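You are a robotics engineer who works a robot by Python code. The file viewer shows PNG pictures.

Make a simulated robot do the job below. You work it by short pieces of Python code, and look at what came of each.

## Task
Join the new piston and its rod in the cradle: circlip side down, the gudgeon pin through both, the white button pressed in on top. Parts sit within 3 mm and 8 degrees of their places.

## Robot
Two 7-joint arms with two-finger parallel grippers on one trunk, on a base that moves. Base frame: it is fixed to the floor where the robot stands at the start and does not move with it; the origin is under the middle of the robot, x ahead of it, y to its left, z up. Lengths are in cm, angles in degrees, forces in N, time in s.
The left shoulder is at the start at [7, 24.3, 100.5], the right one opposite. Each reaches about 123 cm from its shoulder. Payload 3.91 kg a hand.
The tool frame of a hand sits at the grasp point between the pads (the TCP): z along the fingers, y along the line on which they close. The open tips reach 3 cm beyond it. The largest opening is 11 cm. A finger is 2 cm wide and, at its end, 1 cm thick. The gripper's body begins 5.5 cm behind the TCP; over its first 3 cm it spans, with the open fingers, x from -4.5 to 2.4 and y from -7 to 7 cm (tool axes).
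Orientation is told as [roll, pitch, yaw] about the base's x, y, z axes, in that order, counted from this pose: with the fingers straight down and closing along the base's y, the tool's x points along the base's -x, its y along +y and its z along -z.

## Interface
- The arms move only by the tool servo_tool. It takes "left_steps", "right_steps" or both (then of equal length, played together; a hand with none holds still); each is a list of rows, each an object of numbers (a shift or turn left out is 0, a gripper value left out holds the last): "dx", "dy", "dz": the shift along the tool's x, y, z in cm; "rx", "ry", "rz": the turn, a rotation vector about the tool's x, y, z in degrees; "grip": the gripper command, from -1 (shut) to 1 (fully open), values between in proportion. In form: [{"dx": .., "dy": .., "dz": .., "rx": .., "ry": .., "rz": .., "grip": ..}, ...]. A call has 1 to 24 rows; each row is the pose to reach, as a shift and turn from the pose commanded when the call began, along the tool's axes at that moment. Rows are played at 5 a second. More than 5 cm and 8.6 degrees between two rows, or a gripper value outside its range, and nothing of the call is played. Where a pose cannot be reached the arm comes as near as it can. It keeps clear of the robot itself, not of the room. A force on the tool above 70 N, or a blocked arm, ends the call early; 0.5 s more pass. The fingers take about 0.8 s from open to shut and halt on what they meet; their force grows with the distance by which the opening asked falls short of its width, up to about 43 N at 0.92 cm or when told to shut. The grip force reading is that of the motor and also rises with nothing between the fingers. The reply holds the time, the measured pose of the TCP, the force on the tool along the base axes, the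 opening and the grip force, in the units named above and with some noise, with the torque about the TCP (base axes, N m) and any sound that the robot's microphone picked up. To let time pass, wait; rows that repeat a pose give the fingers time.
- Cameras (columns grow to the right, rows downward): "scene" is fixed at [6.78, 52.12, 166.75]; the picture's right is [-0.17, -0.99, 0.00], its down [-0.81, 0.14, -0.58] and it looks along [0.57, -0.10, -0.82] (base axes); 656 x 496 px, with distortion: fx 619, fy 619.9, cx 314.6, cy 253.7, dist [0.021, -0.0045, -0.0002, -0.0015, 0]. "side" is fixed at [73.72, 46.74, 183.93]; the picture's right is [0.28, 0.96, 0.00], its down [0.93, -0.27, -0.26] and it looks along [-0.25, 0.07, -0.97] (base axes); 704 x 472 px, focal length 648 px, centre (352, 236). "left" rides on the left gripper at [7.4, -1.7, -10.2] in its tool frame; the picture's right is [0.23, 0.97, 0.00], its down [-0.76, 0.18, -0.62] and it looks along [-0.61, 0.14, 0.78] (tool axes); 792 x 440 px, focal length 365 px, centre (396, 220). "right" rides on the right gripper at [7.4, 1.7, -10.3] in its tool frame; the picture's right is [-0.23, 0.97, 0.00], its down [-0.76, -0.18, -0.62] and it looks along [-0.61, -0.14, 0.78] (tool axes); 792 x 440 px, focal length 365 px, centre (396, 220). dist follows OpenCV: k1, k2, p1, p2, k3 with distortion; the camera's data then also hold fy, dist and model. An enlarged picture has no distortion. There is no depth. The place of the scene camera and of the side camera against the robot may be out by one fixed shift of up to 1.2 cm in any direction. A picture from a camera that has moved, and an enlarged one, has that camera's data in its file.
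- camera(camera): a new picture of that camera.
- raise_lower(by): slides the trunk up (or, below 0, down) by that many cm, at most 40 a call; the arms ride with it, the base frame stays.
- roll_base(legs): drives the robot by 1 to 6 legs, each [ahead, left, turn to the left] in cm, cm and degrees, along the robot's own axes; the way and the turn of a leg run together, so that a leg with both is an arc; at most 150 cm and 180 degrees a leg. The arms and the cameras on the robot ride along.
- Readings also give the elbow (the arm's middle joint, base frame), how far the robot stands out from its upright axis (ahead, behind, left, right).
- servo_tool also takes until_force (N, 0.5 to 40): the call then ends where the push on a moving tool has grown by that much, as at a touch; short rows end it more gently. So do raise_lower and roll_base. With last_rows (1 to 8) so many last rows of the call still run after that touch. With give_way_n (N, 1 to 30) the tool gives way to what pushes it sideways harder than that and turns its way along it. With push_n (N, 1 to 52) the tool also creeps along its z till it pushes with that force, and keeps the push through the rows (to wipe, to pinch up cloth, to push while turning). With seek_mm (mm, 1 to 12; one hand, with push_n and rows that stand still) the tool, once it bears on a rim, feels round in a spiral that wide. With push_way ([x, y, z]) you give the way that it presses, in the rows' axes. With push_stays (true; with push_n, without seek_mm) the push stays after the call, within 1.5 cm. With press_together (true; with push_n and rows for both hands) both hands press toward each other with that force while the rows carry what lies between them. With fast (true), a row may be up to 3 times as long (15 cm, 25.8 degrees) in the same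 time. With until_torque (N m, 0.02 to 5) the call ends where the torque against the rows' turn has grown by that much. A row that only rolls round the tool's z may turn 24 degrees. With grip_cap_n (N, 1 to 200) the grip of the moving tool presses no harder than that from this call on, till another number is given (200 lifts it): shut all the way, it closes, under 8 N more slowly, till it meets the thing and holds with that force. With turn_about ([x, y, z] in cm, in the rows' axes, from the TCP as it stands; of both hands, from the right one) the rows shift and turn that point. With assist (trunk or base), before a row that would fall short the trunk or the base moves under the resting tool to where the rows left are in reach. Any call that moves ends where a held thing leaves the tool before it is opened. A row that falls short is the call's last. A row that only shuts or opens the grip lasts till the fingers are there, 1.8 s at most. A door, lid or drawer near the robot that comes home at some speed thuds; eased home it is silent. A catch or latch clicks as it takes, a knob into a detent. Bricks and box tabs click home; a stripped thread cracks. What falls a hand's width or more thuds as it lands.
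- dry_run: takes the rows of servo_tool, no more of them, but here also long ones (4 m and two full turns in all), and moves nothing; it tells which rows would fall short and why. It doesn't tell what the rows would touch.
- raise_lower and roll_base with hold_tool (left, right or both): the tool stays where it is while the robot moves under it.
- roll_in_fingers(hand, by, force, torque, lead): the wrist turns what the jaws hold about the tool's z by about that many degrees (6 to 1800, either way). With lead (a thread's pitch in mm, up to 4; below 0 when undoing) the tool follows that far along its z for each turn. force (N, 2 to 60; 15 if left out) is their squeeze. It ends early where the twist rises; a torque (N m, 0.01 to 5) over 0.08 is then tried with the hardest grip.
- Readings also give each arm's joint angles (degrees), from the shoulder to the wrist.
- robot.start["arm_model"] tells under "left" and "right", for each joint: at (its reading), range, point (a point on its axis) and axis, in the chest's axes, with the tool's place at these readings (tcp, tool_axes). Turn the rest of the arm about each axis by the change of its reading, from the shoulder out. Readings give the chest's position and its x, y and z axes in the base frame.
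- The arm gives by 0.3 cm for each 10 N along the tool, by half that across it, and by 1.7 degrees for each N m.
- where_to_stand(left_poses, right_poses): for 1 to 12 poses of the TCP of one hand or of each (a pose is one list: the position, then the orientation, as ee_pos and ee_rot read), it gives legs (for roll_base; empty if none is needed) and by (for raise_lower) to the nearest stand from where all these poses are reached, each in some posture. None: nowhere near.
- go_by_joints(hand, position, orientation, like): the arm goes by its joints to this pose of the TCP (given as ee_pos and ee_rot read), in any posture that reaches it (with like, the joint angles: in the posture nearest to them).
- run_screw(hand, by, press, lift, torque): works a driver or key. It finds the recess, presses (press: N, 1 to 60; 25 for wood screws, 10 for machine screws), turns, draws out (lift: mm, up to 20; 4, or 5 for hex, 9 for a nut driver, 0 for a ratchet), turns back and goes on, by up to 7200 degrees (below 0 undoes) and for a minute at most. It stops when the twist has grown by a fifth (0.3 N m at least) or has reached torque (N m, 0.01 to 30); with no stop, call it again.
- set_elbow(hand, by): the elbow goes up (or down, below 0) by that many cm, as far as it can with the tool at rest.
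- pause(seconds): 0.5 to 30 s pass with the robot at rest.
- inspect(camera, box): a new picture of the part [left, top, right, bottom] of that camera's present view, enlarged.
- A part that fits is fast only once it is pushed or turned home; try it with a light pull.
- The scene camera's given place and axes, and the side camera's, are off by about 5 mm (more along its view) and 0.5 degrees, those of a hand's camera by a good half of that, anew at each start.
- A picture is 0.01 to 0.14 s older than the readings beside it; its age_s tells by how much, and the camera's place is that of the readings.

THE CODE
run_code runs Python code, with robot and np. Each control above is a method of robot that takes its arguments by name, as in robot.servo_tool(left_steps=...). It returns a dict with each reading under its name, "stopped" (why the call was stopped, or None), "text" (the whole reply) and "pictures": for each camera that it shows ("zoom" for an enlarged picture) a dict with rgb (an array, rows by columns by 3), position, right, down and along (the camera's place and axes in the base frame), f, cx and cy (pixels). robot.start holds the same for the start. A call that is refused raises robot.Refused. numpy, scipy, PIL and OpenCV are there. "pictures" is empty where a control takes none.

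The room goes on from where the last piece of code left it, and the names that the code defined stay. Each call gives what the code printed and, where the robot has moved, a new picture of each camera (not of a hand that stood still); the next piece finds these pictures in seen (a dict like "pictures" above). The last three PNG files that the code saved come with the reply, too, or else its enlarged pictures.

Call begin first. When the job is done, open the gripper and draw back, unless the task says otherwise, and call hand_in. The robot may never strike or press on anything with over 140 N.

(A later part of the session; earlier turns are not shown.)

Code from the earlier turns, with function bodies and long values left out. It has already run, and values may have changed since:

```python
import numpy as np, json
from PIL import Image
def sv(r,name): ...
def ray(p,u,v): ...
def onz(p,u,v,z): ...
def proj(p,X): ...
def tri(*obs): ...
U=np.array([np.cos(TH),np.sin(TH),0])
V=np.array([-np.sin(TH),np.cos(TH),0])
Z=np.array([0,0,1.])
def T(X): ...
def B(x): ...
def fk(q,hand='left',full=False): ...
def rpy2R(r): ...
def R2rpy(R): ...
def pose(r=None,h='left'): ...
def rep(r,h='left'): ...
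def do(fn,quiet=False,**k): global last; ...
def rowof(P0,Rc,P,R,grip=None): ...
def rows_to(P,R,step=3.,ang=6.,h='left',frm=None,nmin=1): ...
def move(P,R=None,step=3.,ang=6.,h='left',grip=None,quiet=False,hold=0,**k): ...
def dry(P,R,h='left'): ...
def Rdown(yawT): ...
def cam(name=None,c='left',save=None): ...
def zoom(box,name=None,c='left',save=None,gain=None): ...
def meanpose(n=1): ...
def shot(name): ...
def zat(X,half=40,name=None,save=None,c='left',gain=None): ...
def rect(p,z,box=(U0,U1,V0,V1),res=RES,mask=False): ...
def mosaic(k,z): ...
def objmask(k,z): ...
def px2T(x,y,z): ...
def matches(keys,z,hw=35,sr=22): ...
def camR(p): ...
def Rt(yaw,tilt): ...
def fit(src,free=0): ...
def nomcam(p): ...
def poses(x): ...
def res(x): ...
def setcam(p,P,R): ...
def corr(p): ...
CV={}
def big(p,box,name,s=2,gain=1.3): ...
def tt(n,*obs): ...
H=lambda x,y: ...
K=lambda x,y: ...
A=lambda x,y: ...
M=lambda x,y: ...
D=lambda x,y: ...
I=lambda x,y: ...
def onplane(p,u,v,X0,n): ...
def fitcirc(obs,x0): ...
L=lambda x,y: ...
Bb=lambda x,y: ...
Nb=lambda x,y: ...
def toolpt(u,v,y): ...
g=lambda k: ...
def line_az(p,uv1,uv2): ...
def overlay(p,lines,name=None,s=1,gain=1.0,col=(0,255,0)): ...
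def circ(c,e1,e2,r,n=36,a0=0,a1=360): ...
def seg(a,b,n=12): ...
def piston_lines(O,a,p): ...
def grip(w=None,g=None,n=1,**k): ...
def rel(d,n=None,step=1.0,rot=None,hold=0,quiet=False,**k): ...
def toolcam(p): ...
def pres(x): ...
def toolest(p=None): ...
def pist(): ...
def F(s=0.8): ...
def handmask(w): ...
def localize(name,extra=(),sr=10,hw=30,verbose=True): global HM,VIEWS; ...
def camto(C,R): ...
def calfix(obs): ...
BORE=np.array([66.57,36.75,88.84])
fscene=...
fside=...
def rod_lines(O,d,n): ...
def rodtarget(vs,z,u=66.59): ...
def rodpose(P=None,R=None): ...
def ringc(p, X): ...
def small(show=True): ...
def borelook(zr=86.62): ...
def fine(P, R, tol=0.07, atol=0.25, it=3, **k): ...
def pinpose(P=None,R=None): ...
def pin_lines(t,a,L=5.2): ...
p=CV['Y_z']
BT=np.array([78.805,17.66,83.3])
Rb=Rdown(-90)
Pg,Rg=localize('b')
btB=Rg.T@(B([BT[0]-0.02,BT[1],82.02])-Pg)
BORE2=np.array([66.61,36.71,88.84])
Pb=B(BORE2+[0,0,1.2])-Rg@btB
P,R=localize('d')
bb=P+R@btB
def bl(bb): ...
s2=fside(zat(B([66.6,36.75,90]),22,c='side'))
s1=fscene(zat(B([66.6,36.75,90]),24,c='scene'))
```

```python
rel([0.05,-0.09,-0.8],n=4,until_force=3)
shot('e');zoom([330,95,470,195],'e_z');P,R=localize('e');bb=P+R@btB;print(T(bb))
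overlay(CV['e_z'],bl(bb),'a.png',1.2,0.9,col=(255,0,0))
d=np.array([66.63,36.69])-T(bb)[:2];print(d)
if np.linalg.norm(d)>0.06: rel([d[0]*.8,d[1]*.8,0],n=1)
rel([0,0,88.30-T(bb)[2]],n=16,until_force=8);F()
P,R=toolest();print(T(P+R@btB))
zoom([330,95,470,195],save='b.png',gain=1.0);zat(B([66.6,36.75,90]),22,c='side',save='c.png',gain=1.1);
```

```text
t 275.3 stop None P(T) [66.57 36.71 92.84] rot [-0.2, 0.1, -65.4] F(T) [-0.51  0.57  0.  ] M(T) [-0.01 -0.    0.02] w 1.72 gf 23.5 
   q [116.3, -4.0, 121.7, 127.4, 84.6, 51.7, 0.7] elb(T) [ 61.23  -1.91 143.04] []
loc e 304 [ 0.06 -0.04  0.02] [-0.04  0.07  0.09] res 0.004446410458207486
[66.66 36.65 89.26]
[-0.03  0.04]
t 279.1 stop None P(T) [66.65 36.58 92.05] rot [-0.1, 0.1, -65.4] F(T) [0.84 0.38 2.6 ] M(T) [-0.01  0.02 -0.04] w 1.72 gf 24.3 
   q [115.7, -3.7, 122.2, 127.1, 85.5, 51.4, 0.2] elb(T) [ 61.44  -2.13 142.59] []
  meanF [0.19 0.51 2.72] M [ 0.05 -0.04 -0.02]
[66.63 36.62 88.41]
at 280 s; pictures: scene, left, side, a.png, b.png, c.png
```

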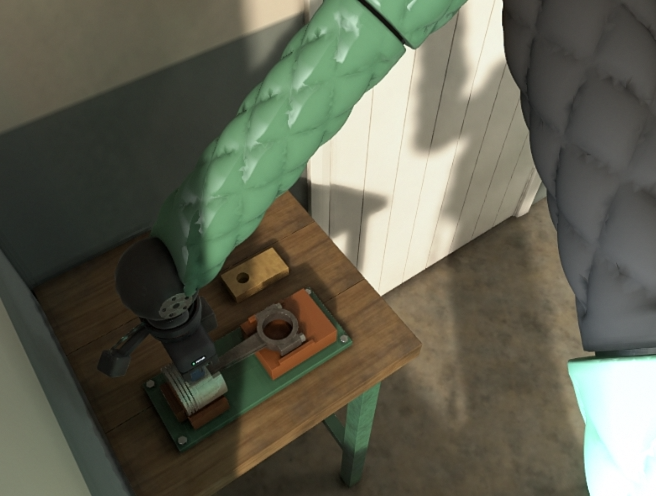

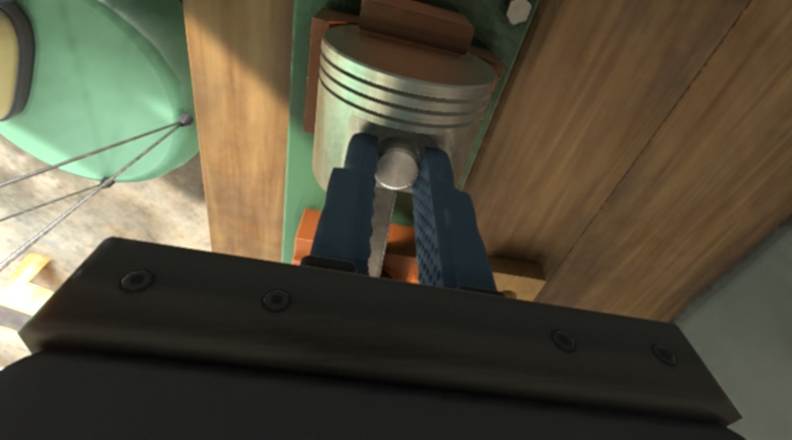

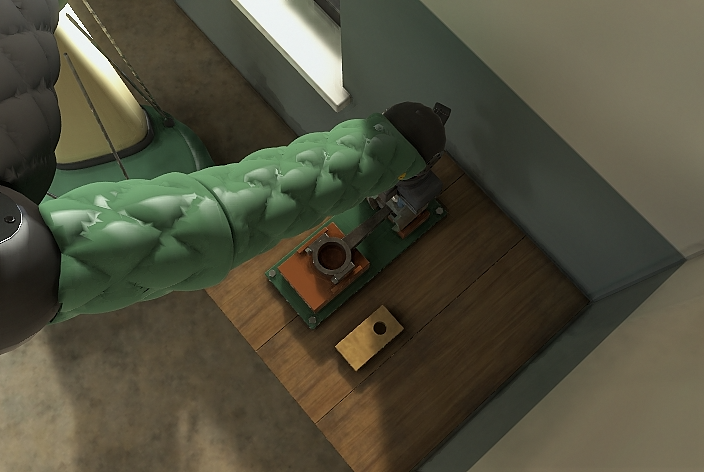

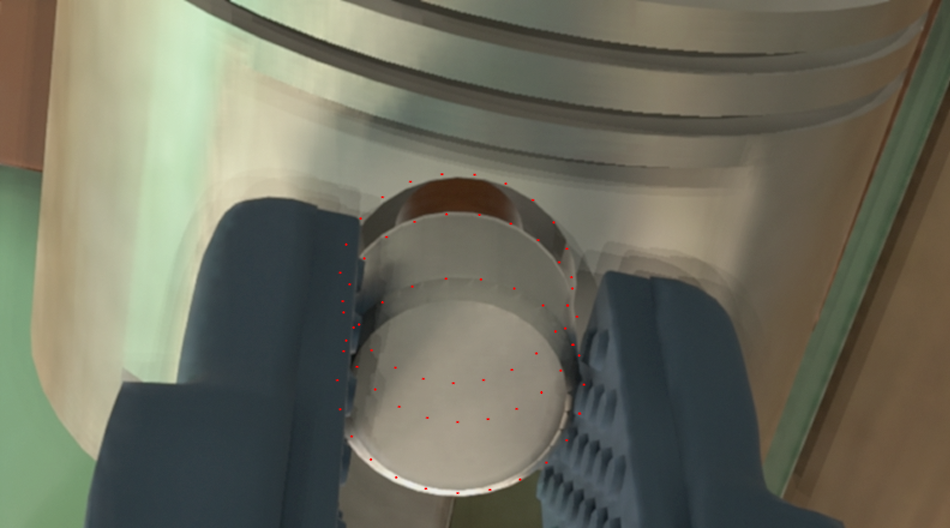

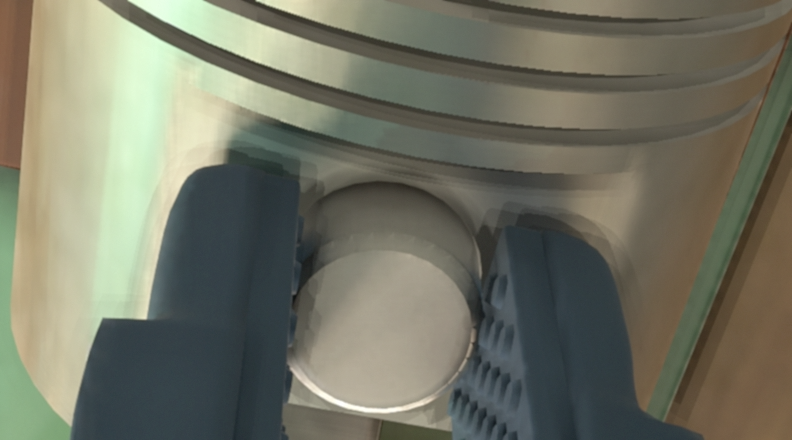

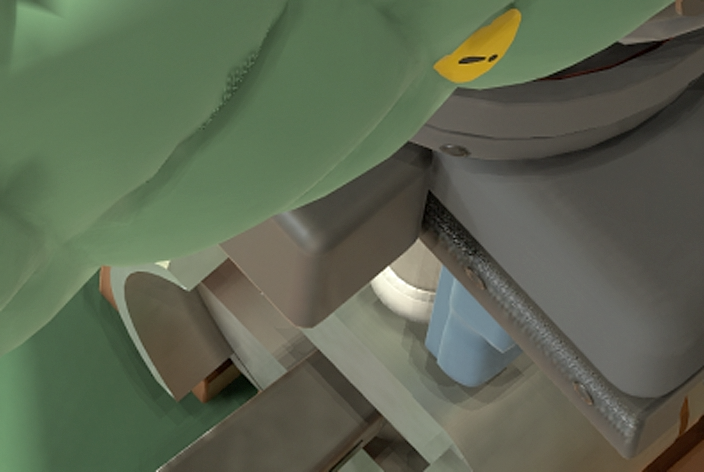

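```python
grip(2.0);grip(3.0)
rel([0,0,2.0],step=0.7)
shot('f');zoom([330,95,470,195],'f_z',save='a.png',gain=1.0);P,R=localize('f');print(T(P))
zat(B([66.6,36.75,89.5]),22,c='side',save='b.png',gain=1.1)
grip(g=-1,grip_cap_n=15);F()
```

```text
t 280.8 stop None P(T) [66.67 36.7  91.9 ] rot [-0.5, -0.3, -65.1] F(T) [-0.13 -0.05 -0.8 ] M(T) [-0.    0.02 -0.02] w 2.02 gf 0.1 
   q [115.6, -3.4, 122.3, 126.9, 85.1, 51.7, 0.5] elb(T) [ 61.75  -1.96 142.52] []
t 281.3 stop None P(T) [66.65 36.67 91.94] rot [-0.2, 0.1, -65.2] F(T) [-0.69 -0.78  0.4 ] M(T) [ 0.01 -0.02  0.  ] w 3.02 gf 0.1 
   q [115.5, -3.7, 122.3, 127.1, 85.5, 51.4, 0.3] elb(T) [ 61.65  -2.26 142.43] []
t 282.3 stop None P(T) [66.52 36.64 94.02] rot [-0.2, 0.1, -65.2] F(T) [-0.43 -0.46 -0.3 ] M(T) [ 0.   -0.02 -0.02] w 3.02 gf 0.0 
   q [116.8, -4.7, 120.7, 127.5, 83.2, 52.6, 1.6] elb(T) [ 60.79  -3.01 143.79] []
loc f 311 [ 0.11 -0.03  0.02] [-0.06  0.03  0.01] res 0.004934118600087869
[66.69 36.59 94.04]
t 284.8 stop None P(T) [66.53 36.61 93.98] rot [-0.1, 0.2, -65.2] F(T) [ 0.18 -0.08  0.  ] M(T) [-0.01  0.05  0.  ] w 0.09 gf 0.0 
   q [116.8, -4.7, 120.7, 127.5, 83.4, 52.6, 1.6] elb(T) [ 60.79  -3.01 143.79] []
  meanF [-0.09 -0.09  0.02] M [-0.01  0.   -0.01]
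at 286 s; pictures: scene, left, side, a.png, b.png
```

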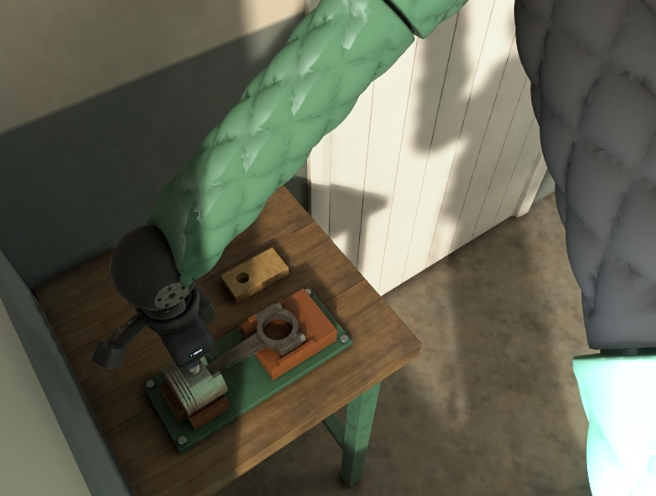

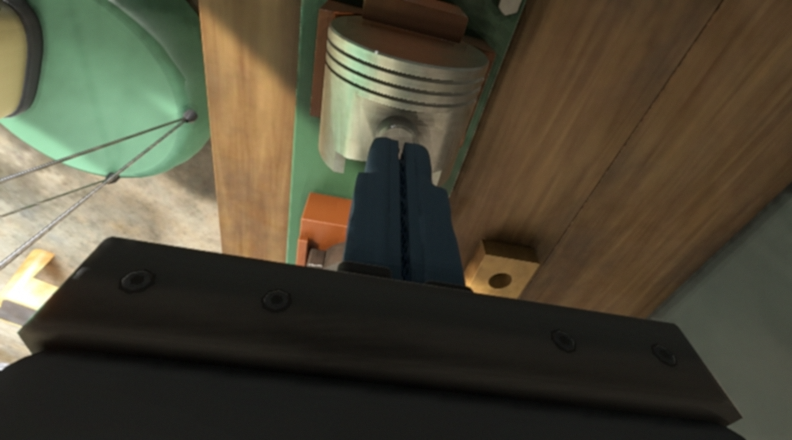

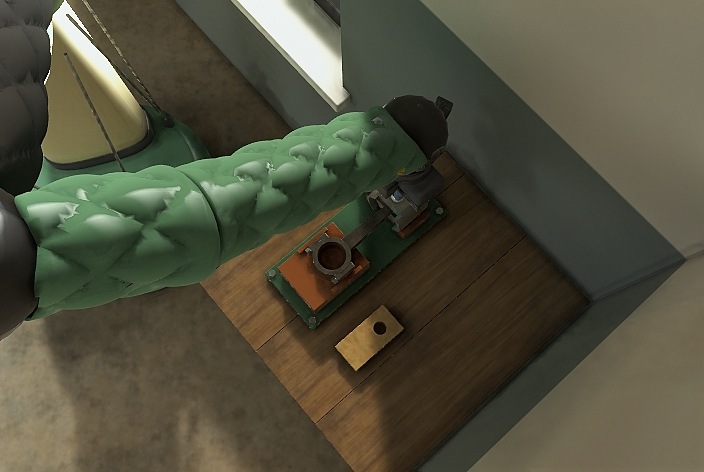

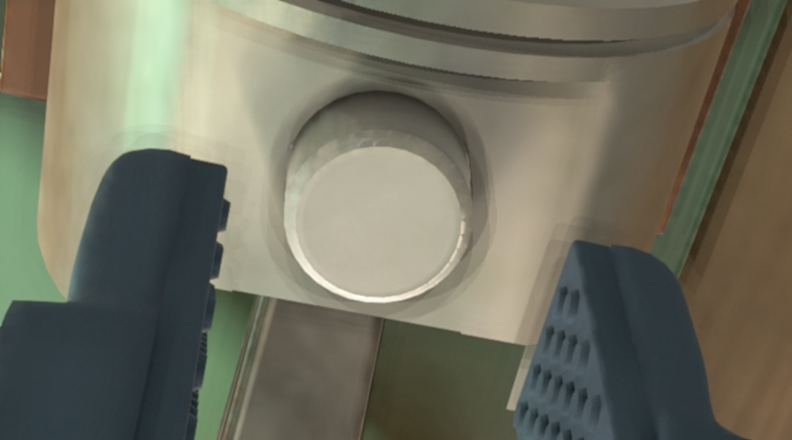

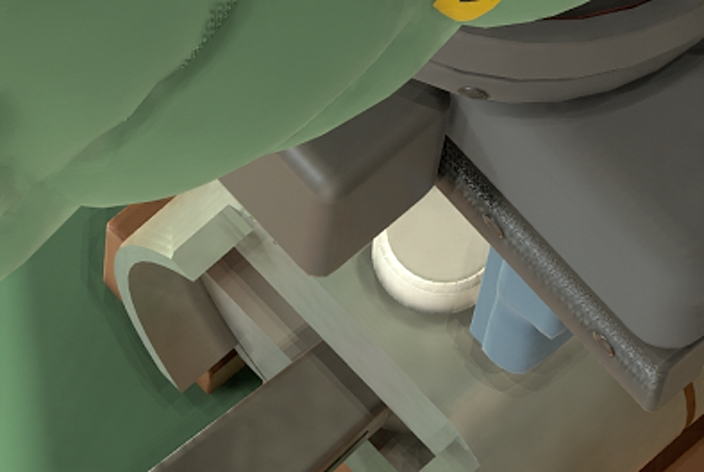

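```python
rel([-0.03,0.05,-1.1],n=6,until_force=3)
log=[]
for i in range(16):
    r=rel([0,0,-0.12],n=2,hold=3,quiet=True)
    f=T(r.get('left_mean force',r['left_ft_force']));z=toolest()[0][2]
    print(i,round(z,2),f,[l for l in r['text'].split('\n') if 'ound' in l or 'click' in l],r['stopped'])
    if f[2]>24 or z<91.85 or np.hypot(f[0],f[1])>10:break
zoom([330,95,470,195],save='a.png',gain=1.3);zat(B([66.6,36.75,89.5]),22,c='side',save='b.png',gain=1.1);
```

```text
t 287.7 stop stopped in row 6 (left hand): the force on the tool changed by as much as was asked; the commanded pose now lies on the row's line, as far along as the tool got P(T) [66.53 36.71 92.88] rot [-0.1, 0.2, -65.2] F(T) [0.38 0.59 0.2 ] M(T) [-0.02 -0.    0.  ] w 0.09 gf 0.1 
   q [116.3, -3.8, 121.9, 127.3, 84.5, 51.5, 0.7] elb(T) [ 61.16  -2.21 143.19] []
0 92.82 [-0.09  0.27  1.42] [] None
1 92.78 [-0.11  0.66  3.97] [] None
2 92.75 [-0.    0.73  5.56] [] None
3 92.68 [-1.36 -1.16  6.23] [] None
4 92.67 [-1.9  -0.81  8.85] [] None
5 92.41 [ 1.5  -0.45  6.59] [] None
6 92.24 [-0.06  0.47  7.05] [] None
7 92.2 [ 1.19 -0.11  7.87] [] None
8 92.2 [-0.24  0.31  9.14] [] None
9 92.19 [-0.81  1.46 12.06] [] None
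10 92.21 [ 1.42 -0.24 17.16] [] None
11 92.21 [ 1.61 -0.06 19.31] [] None
12 92.21 [-0.85  1.5  22.  ] [] None
13 92.23 [-1.49  2.49 24.39] [] None
at 303 s; pictures: scene, left, side, a.png, b.png
```

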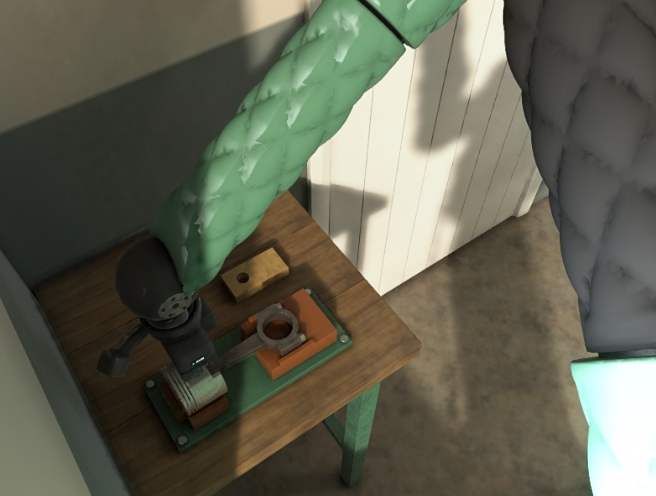

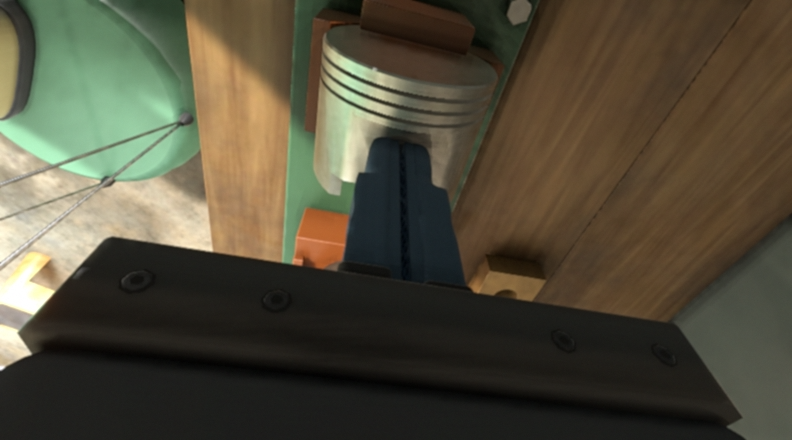

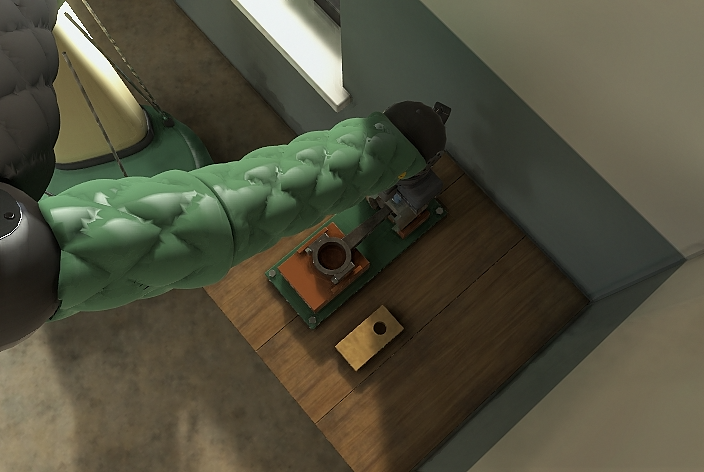

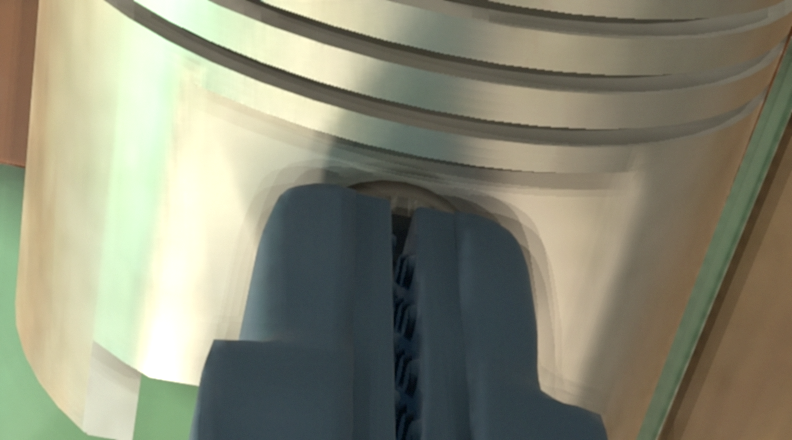

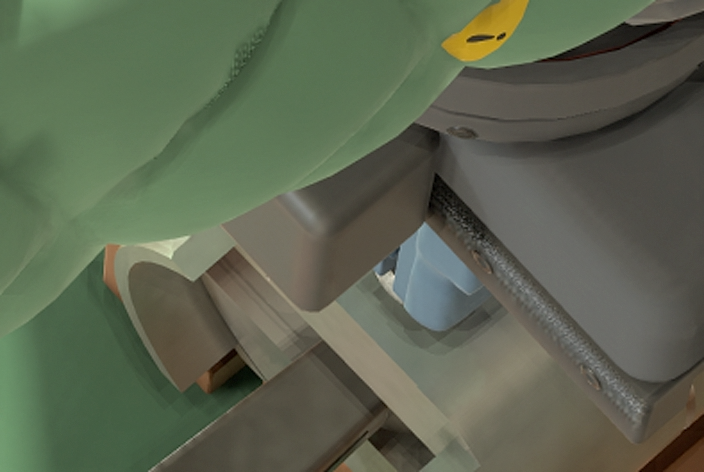

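```python
rel([0,0,1.5],n=6);rel([0,-1,5],step=1.5)
grip(g=1,grip_cap_n=200)
move(B([69,29,96.5]),Rt(-235+360-360,0)) if False else None
move(B([70,31,97]),Rt(-160,0))
move(B([69,28,96]),Rt(-235,0))
shot('h');zat(B([66.6,35.5,87]),75,'h_z',save='a.png',gain=1.2);localize('h')
move(B([74,31,98]),Rt(-180,0))
shot('i');zoom([200,40,620,273],'i_z',save='b.png',gain=1.2);zat(B([66.6,36.7,89]),40,'i_y');localize('i')
Image.fromarray(CV['i_y']['rgb']).save('c.png')
```

```text
t 304.5 stop None P(T) [66.49 36.84 92.76] rot [-0.2, -0.3, -65.2] F(T) [ 0.31 -0.04 -0.3 ] M(T) [0.   0.01 0.01] w 0.09 gf 0.0 
   q [116.1, -3.6, 121.7, 127.2, 84.5, 51.9, 0.5] elb(T) [ 61.42  -1.89 142.84] []
t 305.7 stop None P(T) [66.59 35.83 97.86] rot [-0.2, -0.3, -65.2] F(T) [-0.31 -0.19  0.1 ] M(T) [ 0.04 -0.03  0.05] w 0.09 gf 0.0 
   q [119.6, -6.9, 118.6, 128.3, 79.0, 54.3, 4.5] elb(T) [ 58.56  -4.   146.16] []
t 307.0 stop None P(T) [66.54 35.82 97.83] rot [-0.2, -0.2, -65.2] F(T) [0.75 0.2  0.4 ] M(T) [ 0.01 -0.03  0.01] w 10.97 gf 0.1 
   q [119.6, -7.0, 118.6, 128.5, 79.2, 54.2, 4.4] elb(T) [ 58.67  -3.99 146.16] []
t 310.0 stop None P(T) [69.94 30.9  96.92] rot [0.2, -0.1, -135.2] F(T) [-0.2  -0.68 -0.6 ] M(T) [ 0.   -0.01  0.  ] w 10.97 gf 0.0 
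   q [124.2, -7.6, 126.5, 125.9, 75.2, 47.7, -56.5] elb(T) [ 56.4   -4.05 149.64] []
t 313.1 stop None P(T) [69.08 28.06 95.94] rot [-0.1, -0.2, 149.7] F(T) [-0.02 -0.76 -0.9 ] M(T) [-0.01  0.04  0.01] w 10.97 gf 0.1 
   q [132.6, -2.5, 136.7, 127.7, 68.2, 34.6, -125.3] elb(T) [ 54.37   1.75 155.6 ] []
loc h 33 [ 0.08 -0.   -0.  ] [ 0.02 -0.06 -0.07] res 0.0038202786550877517
t 316.1 stop None P(T) [74.08 30.82 98.22] rot [0.1, 0.1, -155.3] F(T) [0.45 0.01 0.5 ] M(T) [ 0.01 -0.05 -0.01] w 10.97 gf 0.0 
   q [124.5, -6.9, 126.5, 121.0, 70.6, 48.6, -70.8] elb(T) [ 56.59  -3.37 150.02] []
loc i 123 [ 0.04  0.03 -0.04] [ 0.03  0.02 -0.  ] res 0.006775370755281214
at 317 s; pictures: scene, left, side, a.png, b.png, c.png
```

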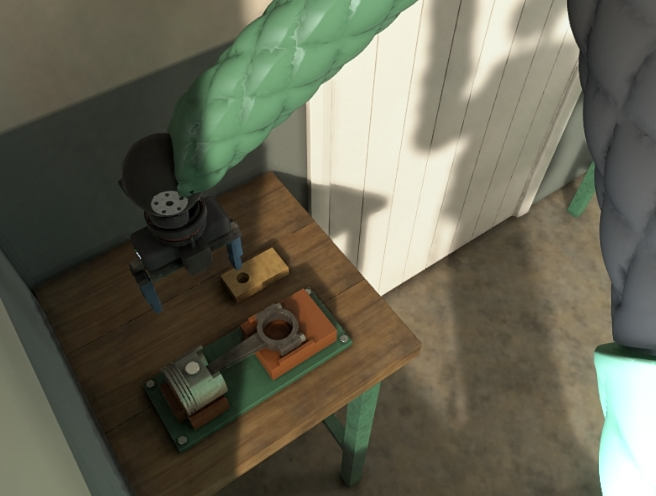

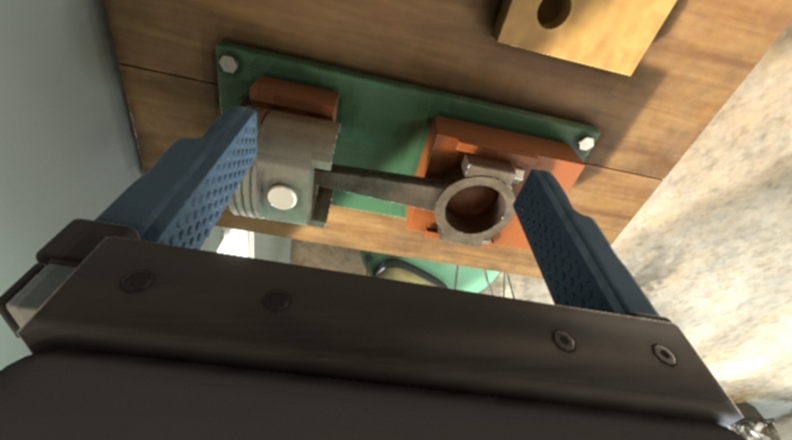

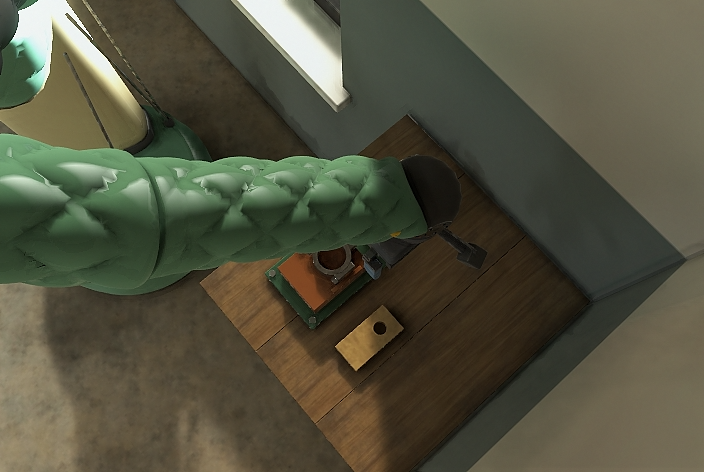

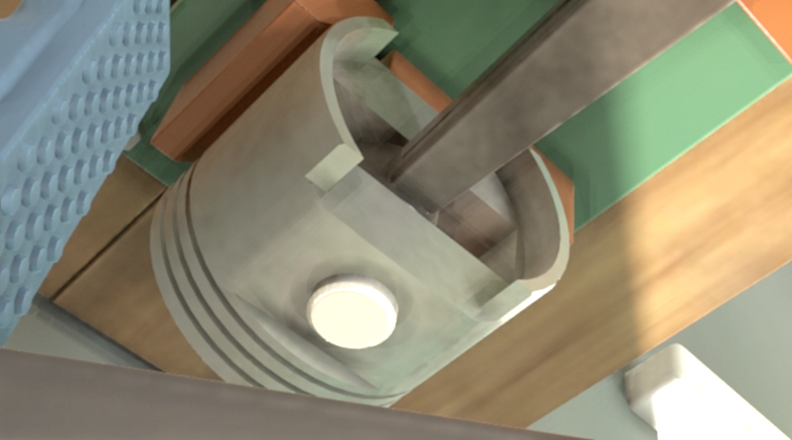

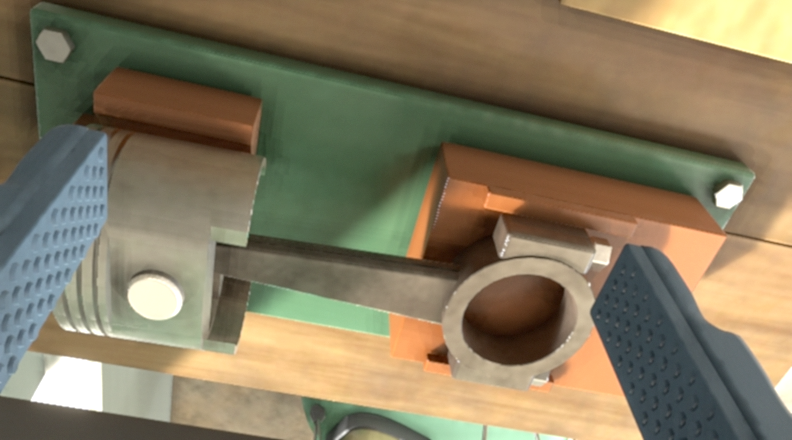

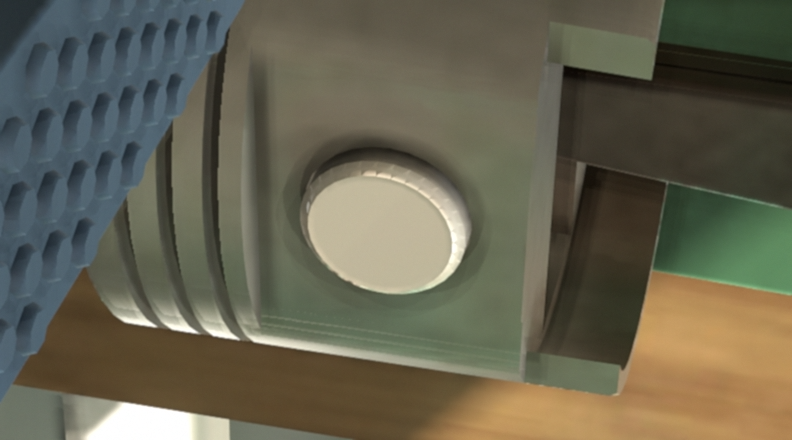

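```python
bt=fitcirc([('i_y',307,225),('i_y',452,245),('i_y',368,176),('i_y',390,292),('h_z',312,318),('h_z',394,322),('h_z',350,287),('h_z',355,348)],[66.6,36.7,89.2,.8])
print('big end',T(onz(CV['i_z'],518,311,86.6)))
move(B([76,27,108]),Rt(-120,0))
do(robot.pause,seconds=2)
s1=fscene(zat(B([66.6,30,86]),75,c='scene'))
overlay(s1,piston_lines(B([66.6,40.08,85.6]),-V,Z)[0:1]+[circ(B([66.6,23.28,86.6]),U,V,2.97,48),circ(B([66.6,36.7,89.21]),U,V,.8,20)],'a.png',1.5,1.1);
```

```text
[66.55 36.75 89.11  0.84] rms 0.025891656510676937
big end [67.15 23.5  86.6 ]
t 319.2 stop None P(T) [ 76.03  27.13 108.06] rot [-0.1, 0.2, -95.0] F(T) [1.16 0.13 0.2 ] M(T) [ 0.02  0.02 -0.01] w 10.97 gf 0.0 
   q [122.5, -18.0, 115.0, 119.0, 68.1, 64.5, -4.2] elb(T) [ 51.7  -12.3  147.72] []
t 321.2 stop None P(T) [ 76.03  27.15 108.06] rot [0.0, 0.2, -95.1] F(T) [0.03 0.54 0.7 ] M(T) [-0.02 -0.01  0.02] w 10.97 gf 0.1 
   q [122.5, -18.0, 115.0, 119.0, 68.1, 64.5, -4.3] elb(T) [ 51.7  -12.3  147.72] []
at 321 s; pictures: scene, left, side, a.png
```

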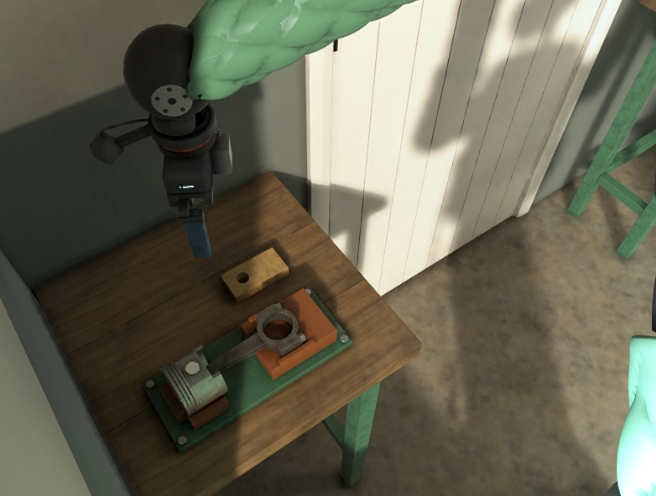

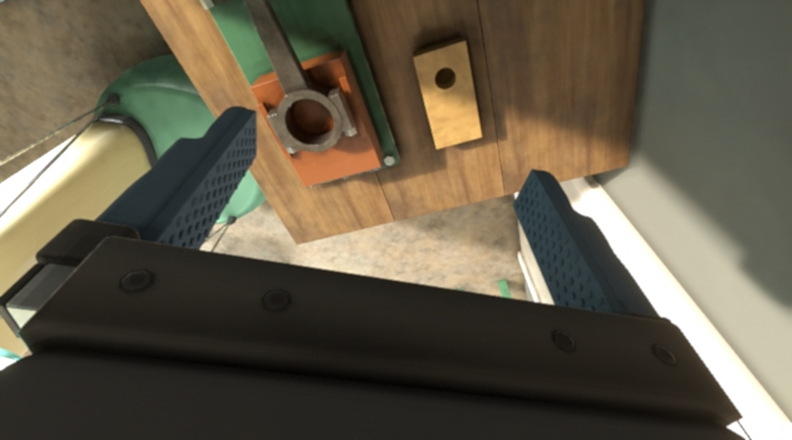

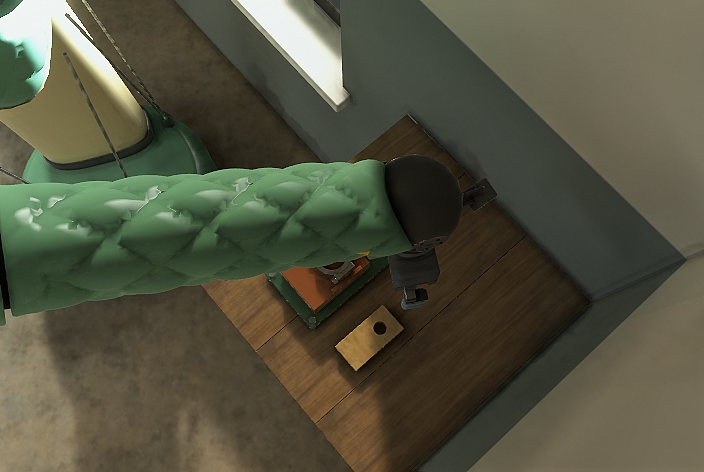

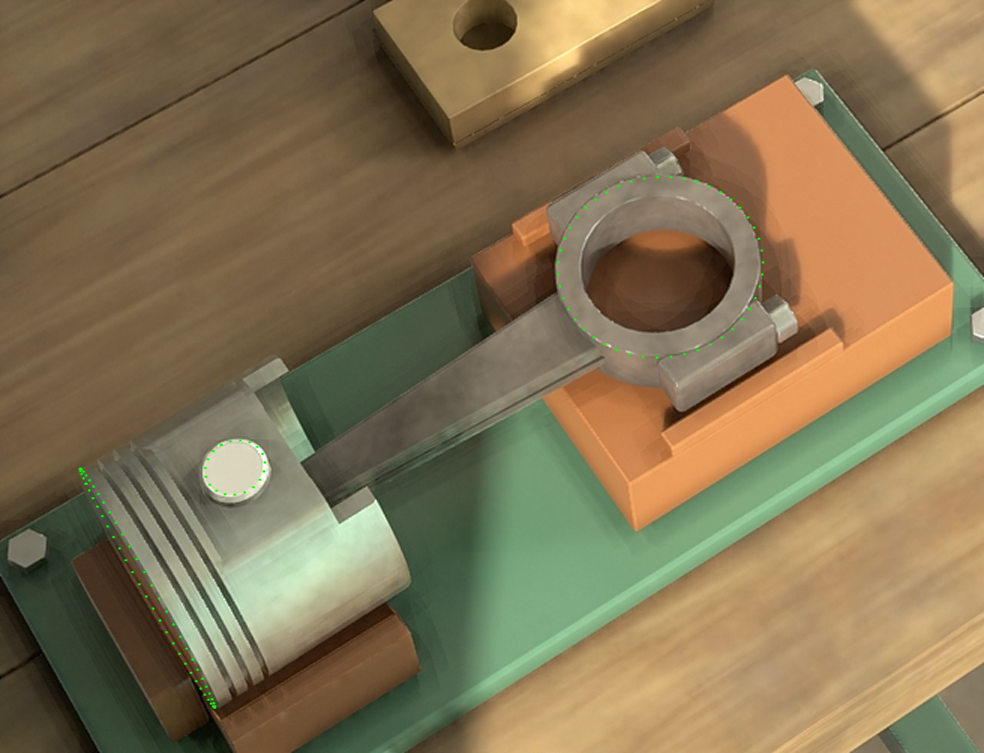

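Request:
hand_in()

```text
Handed in.
```

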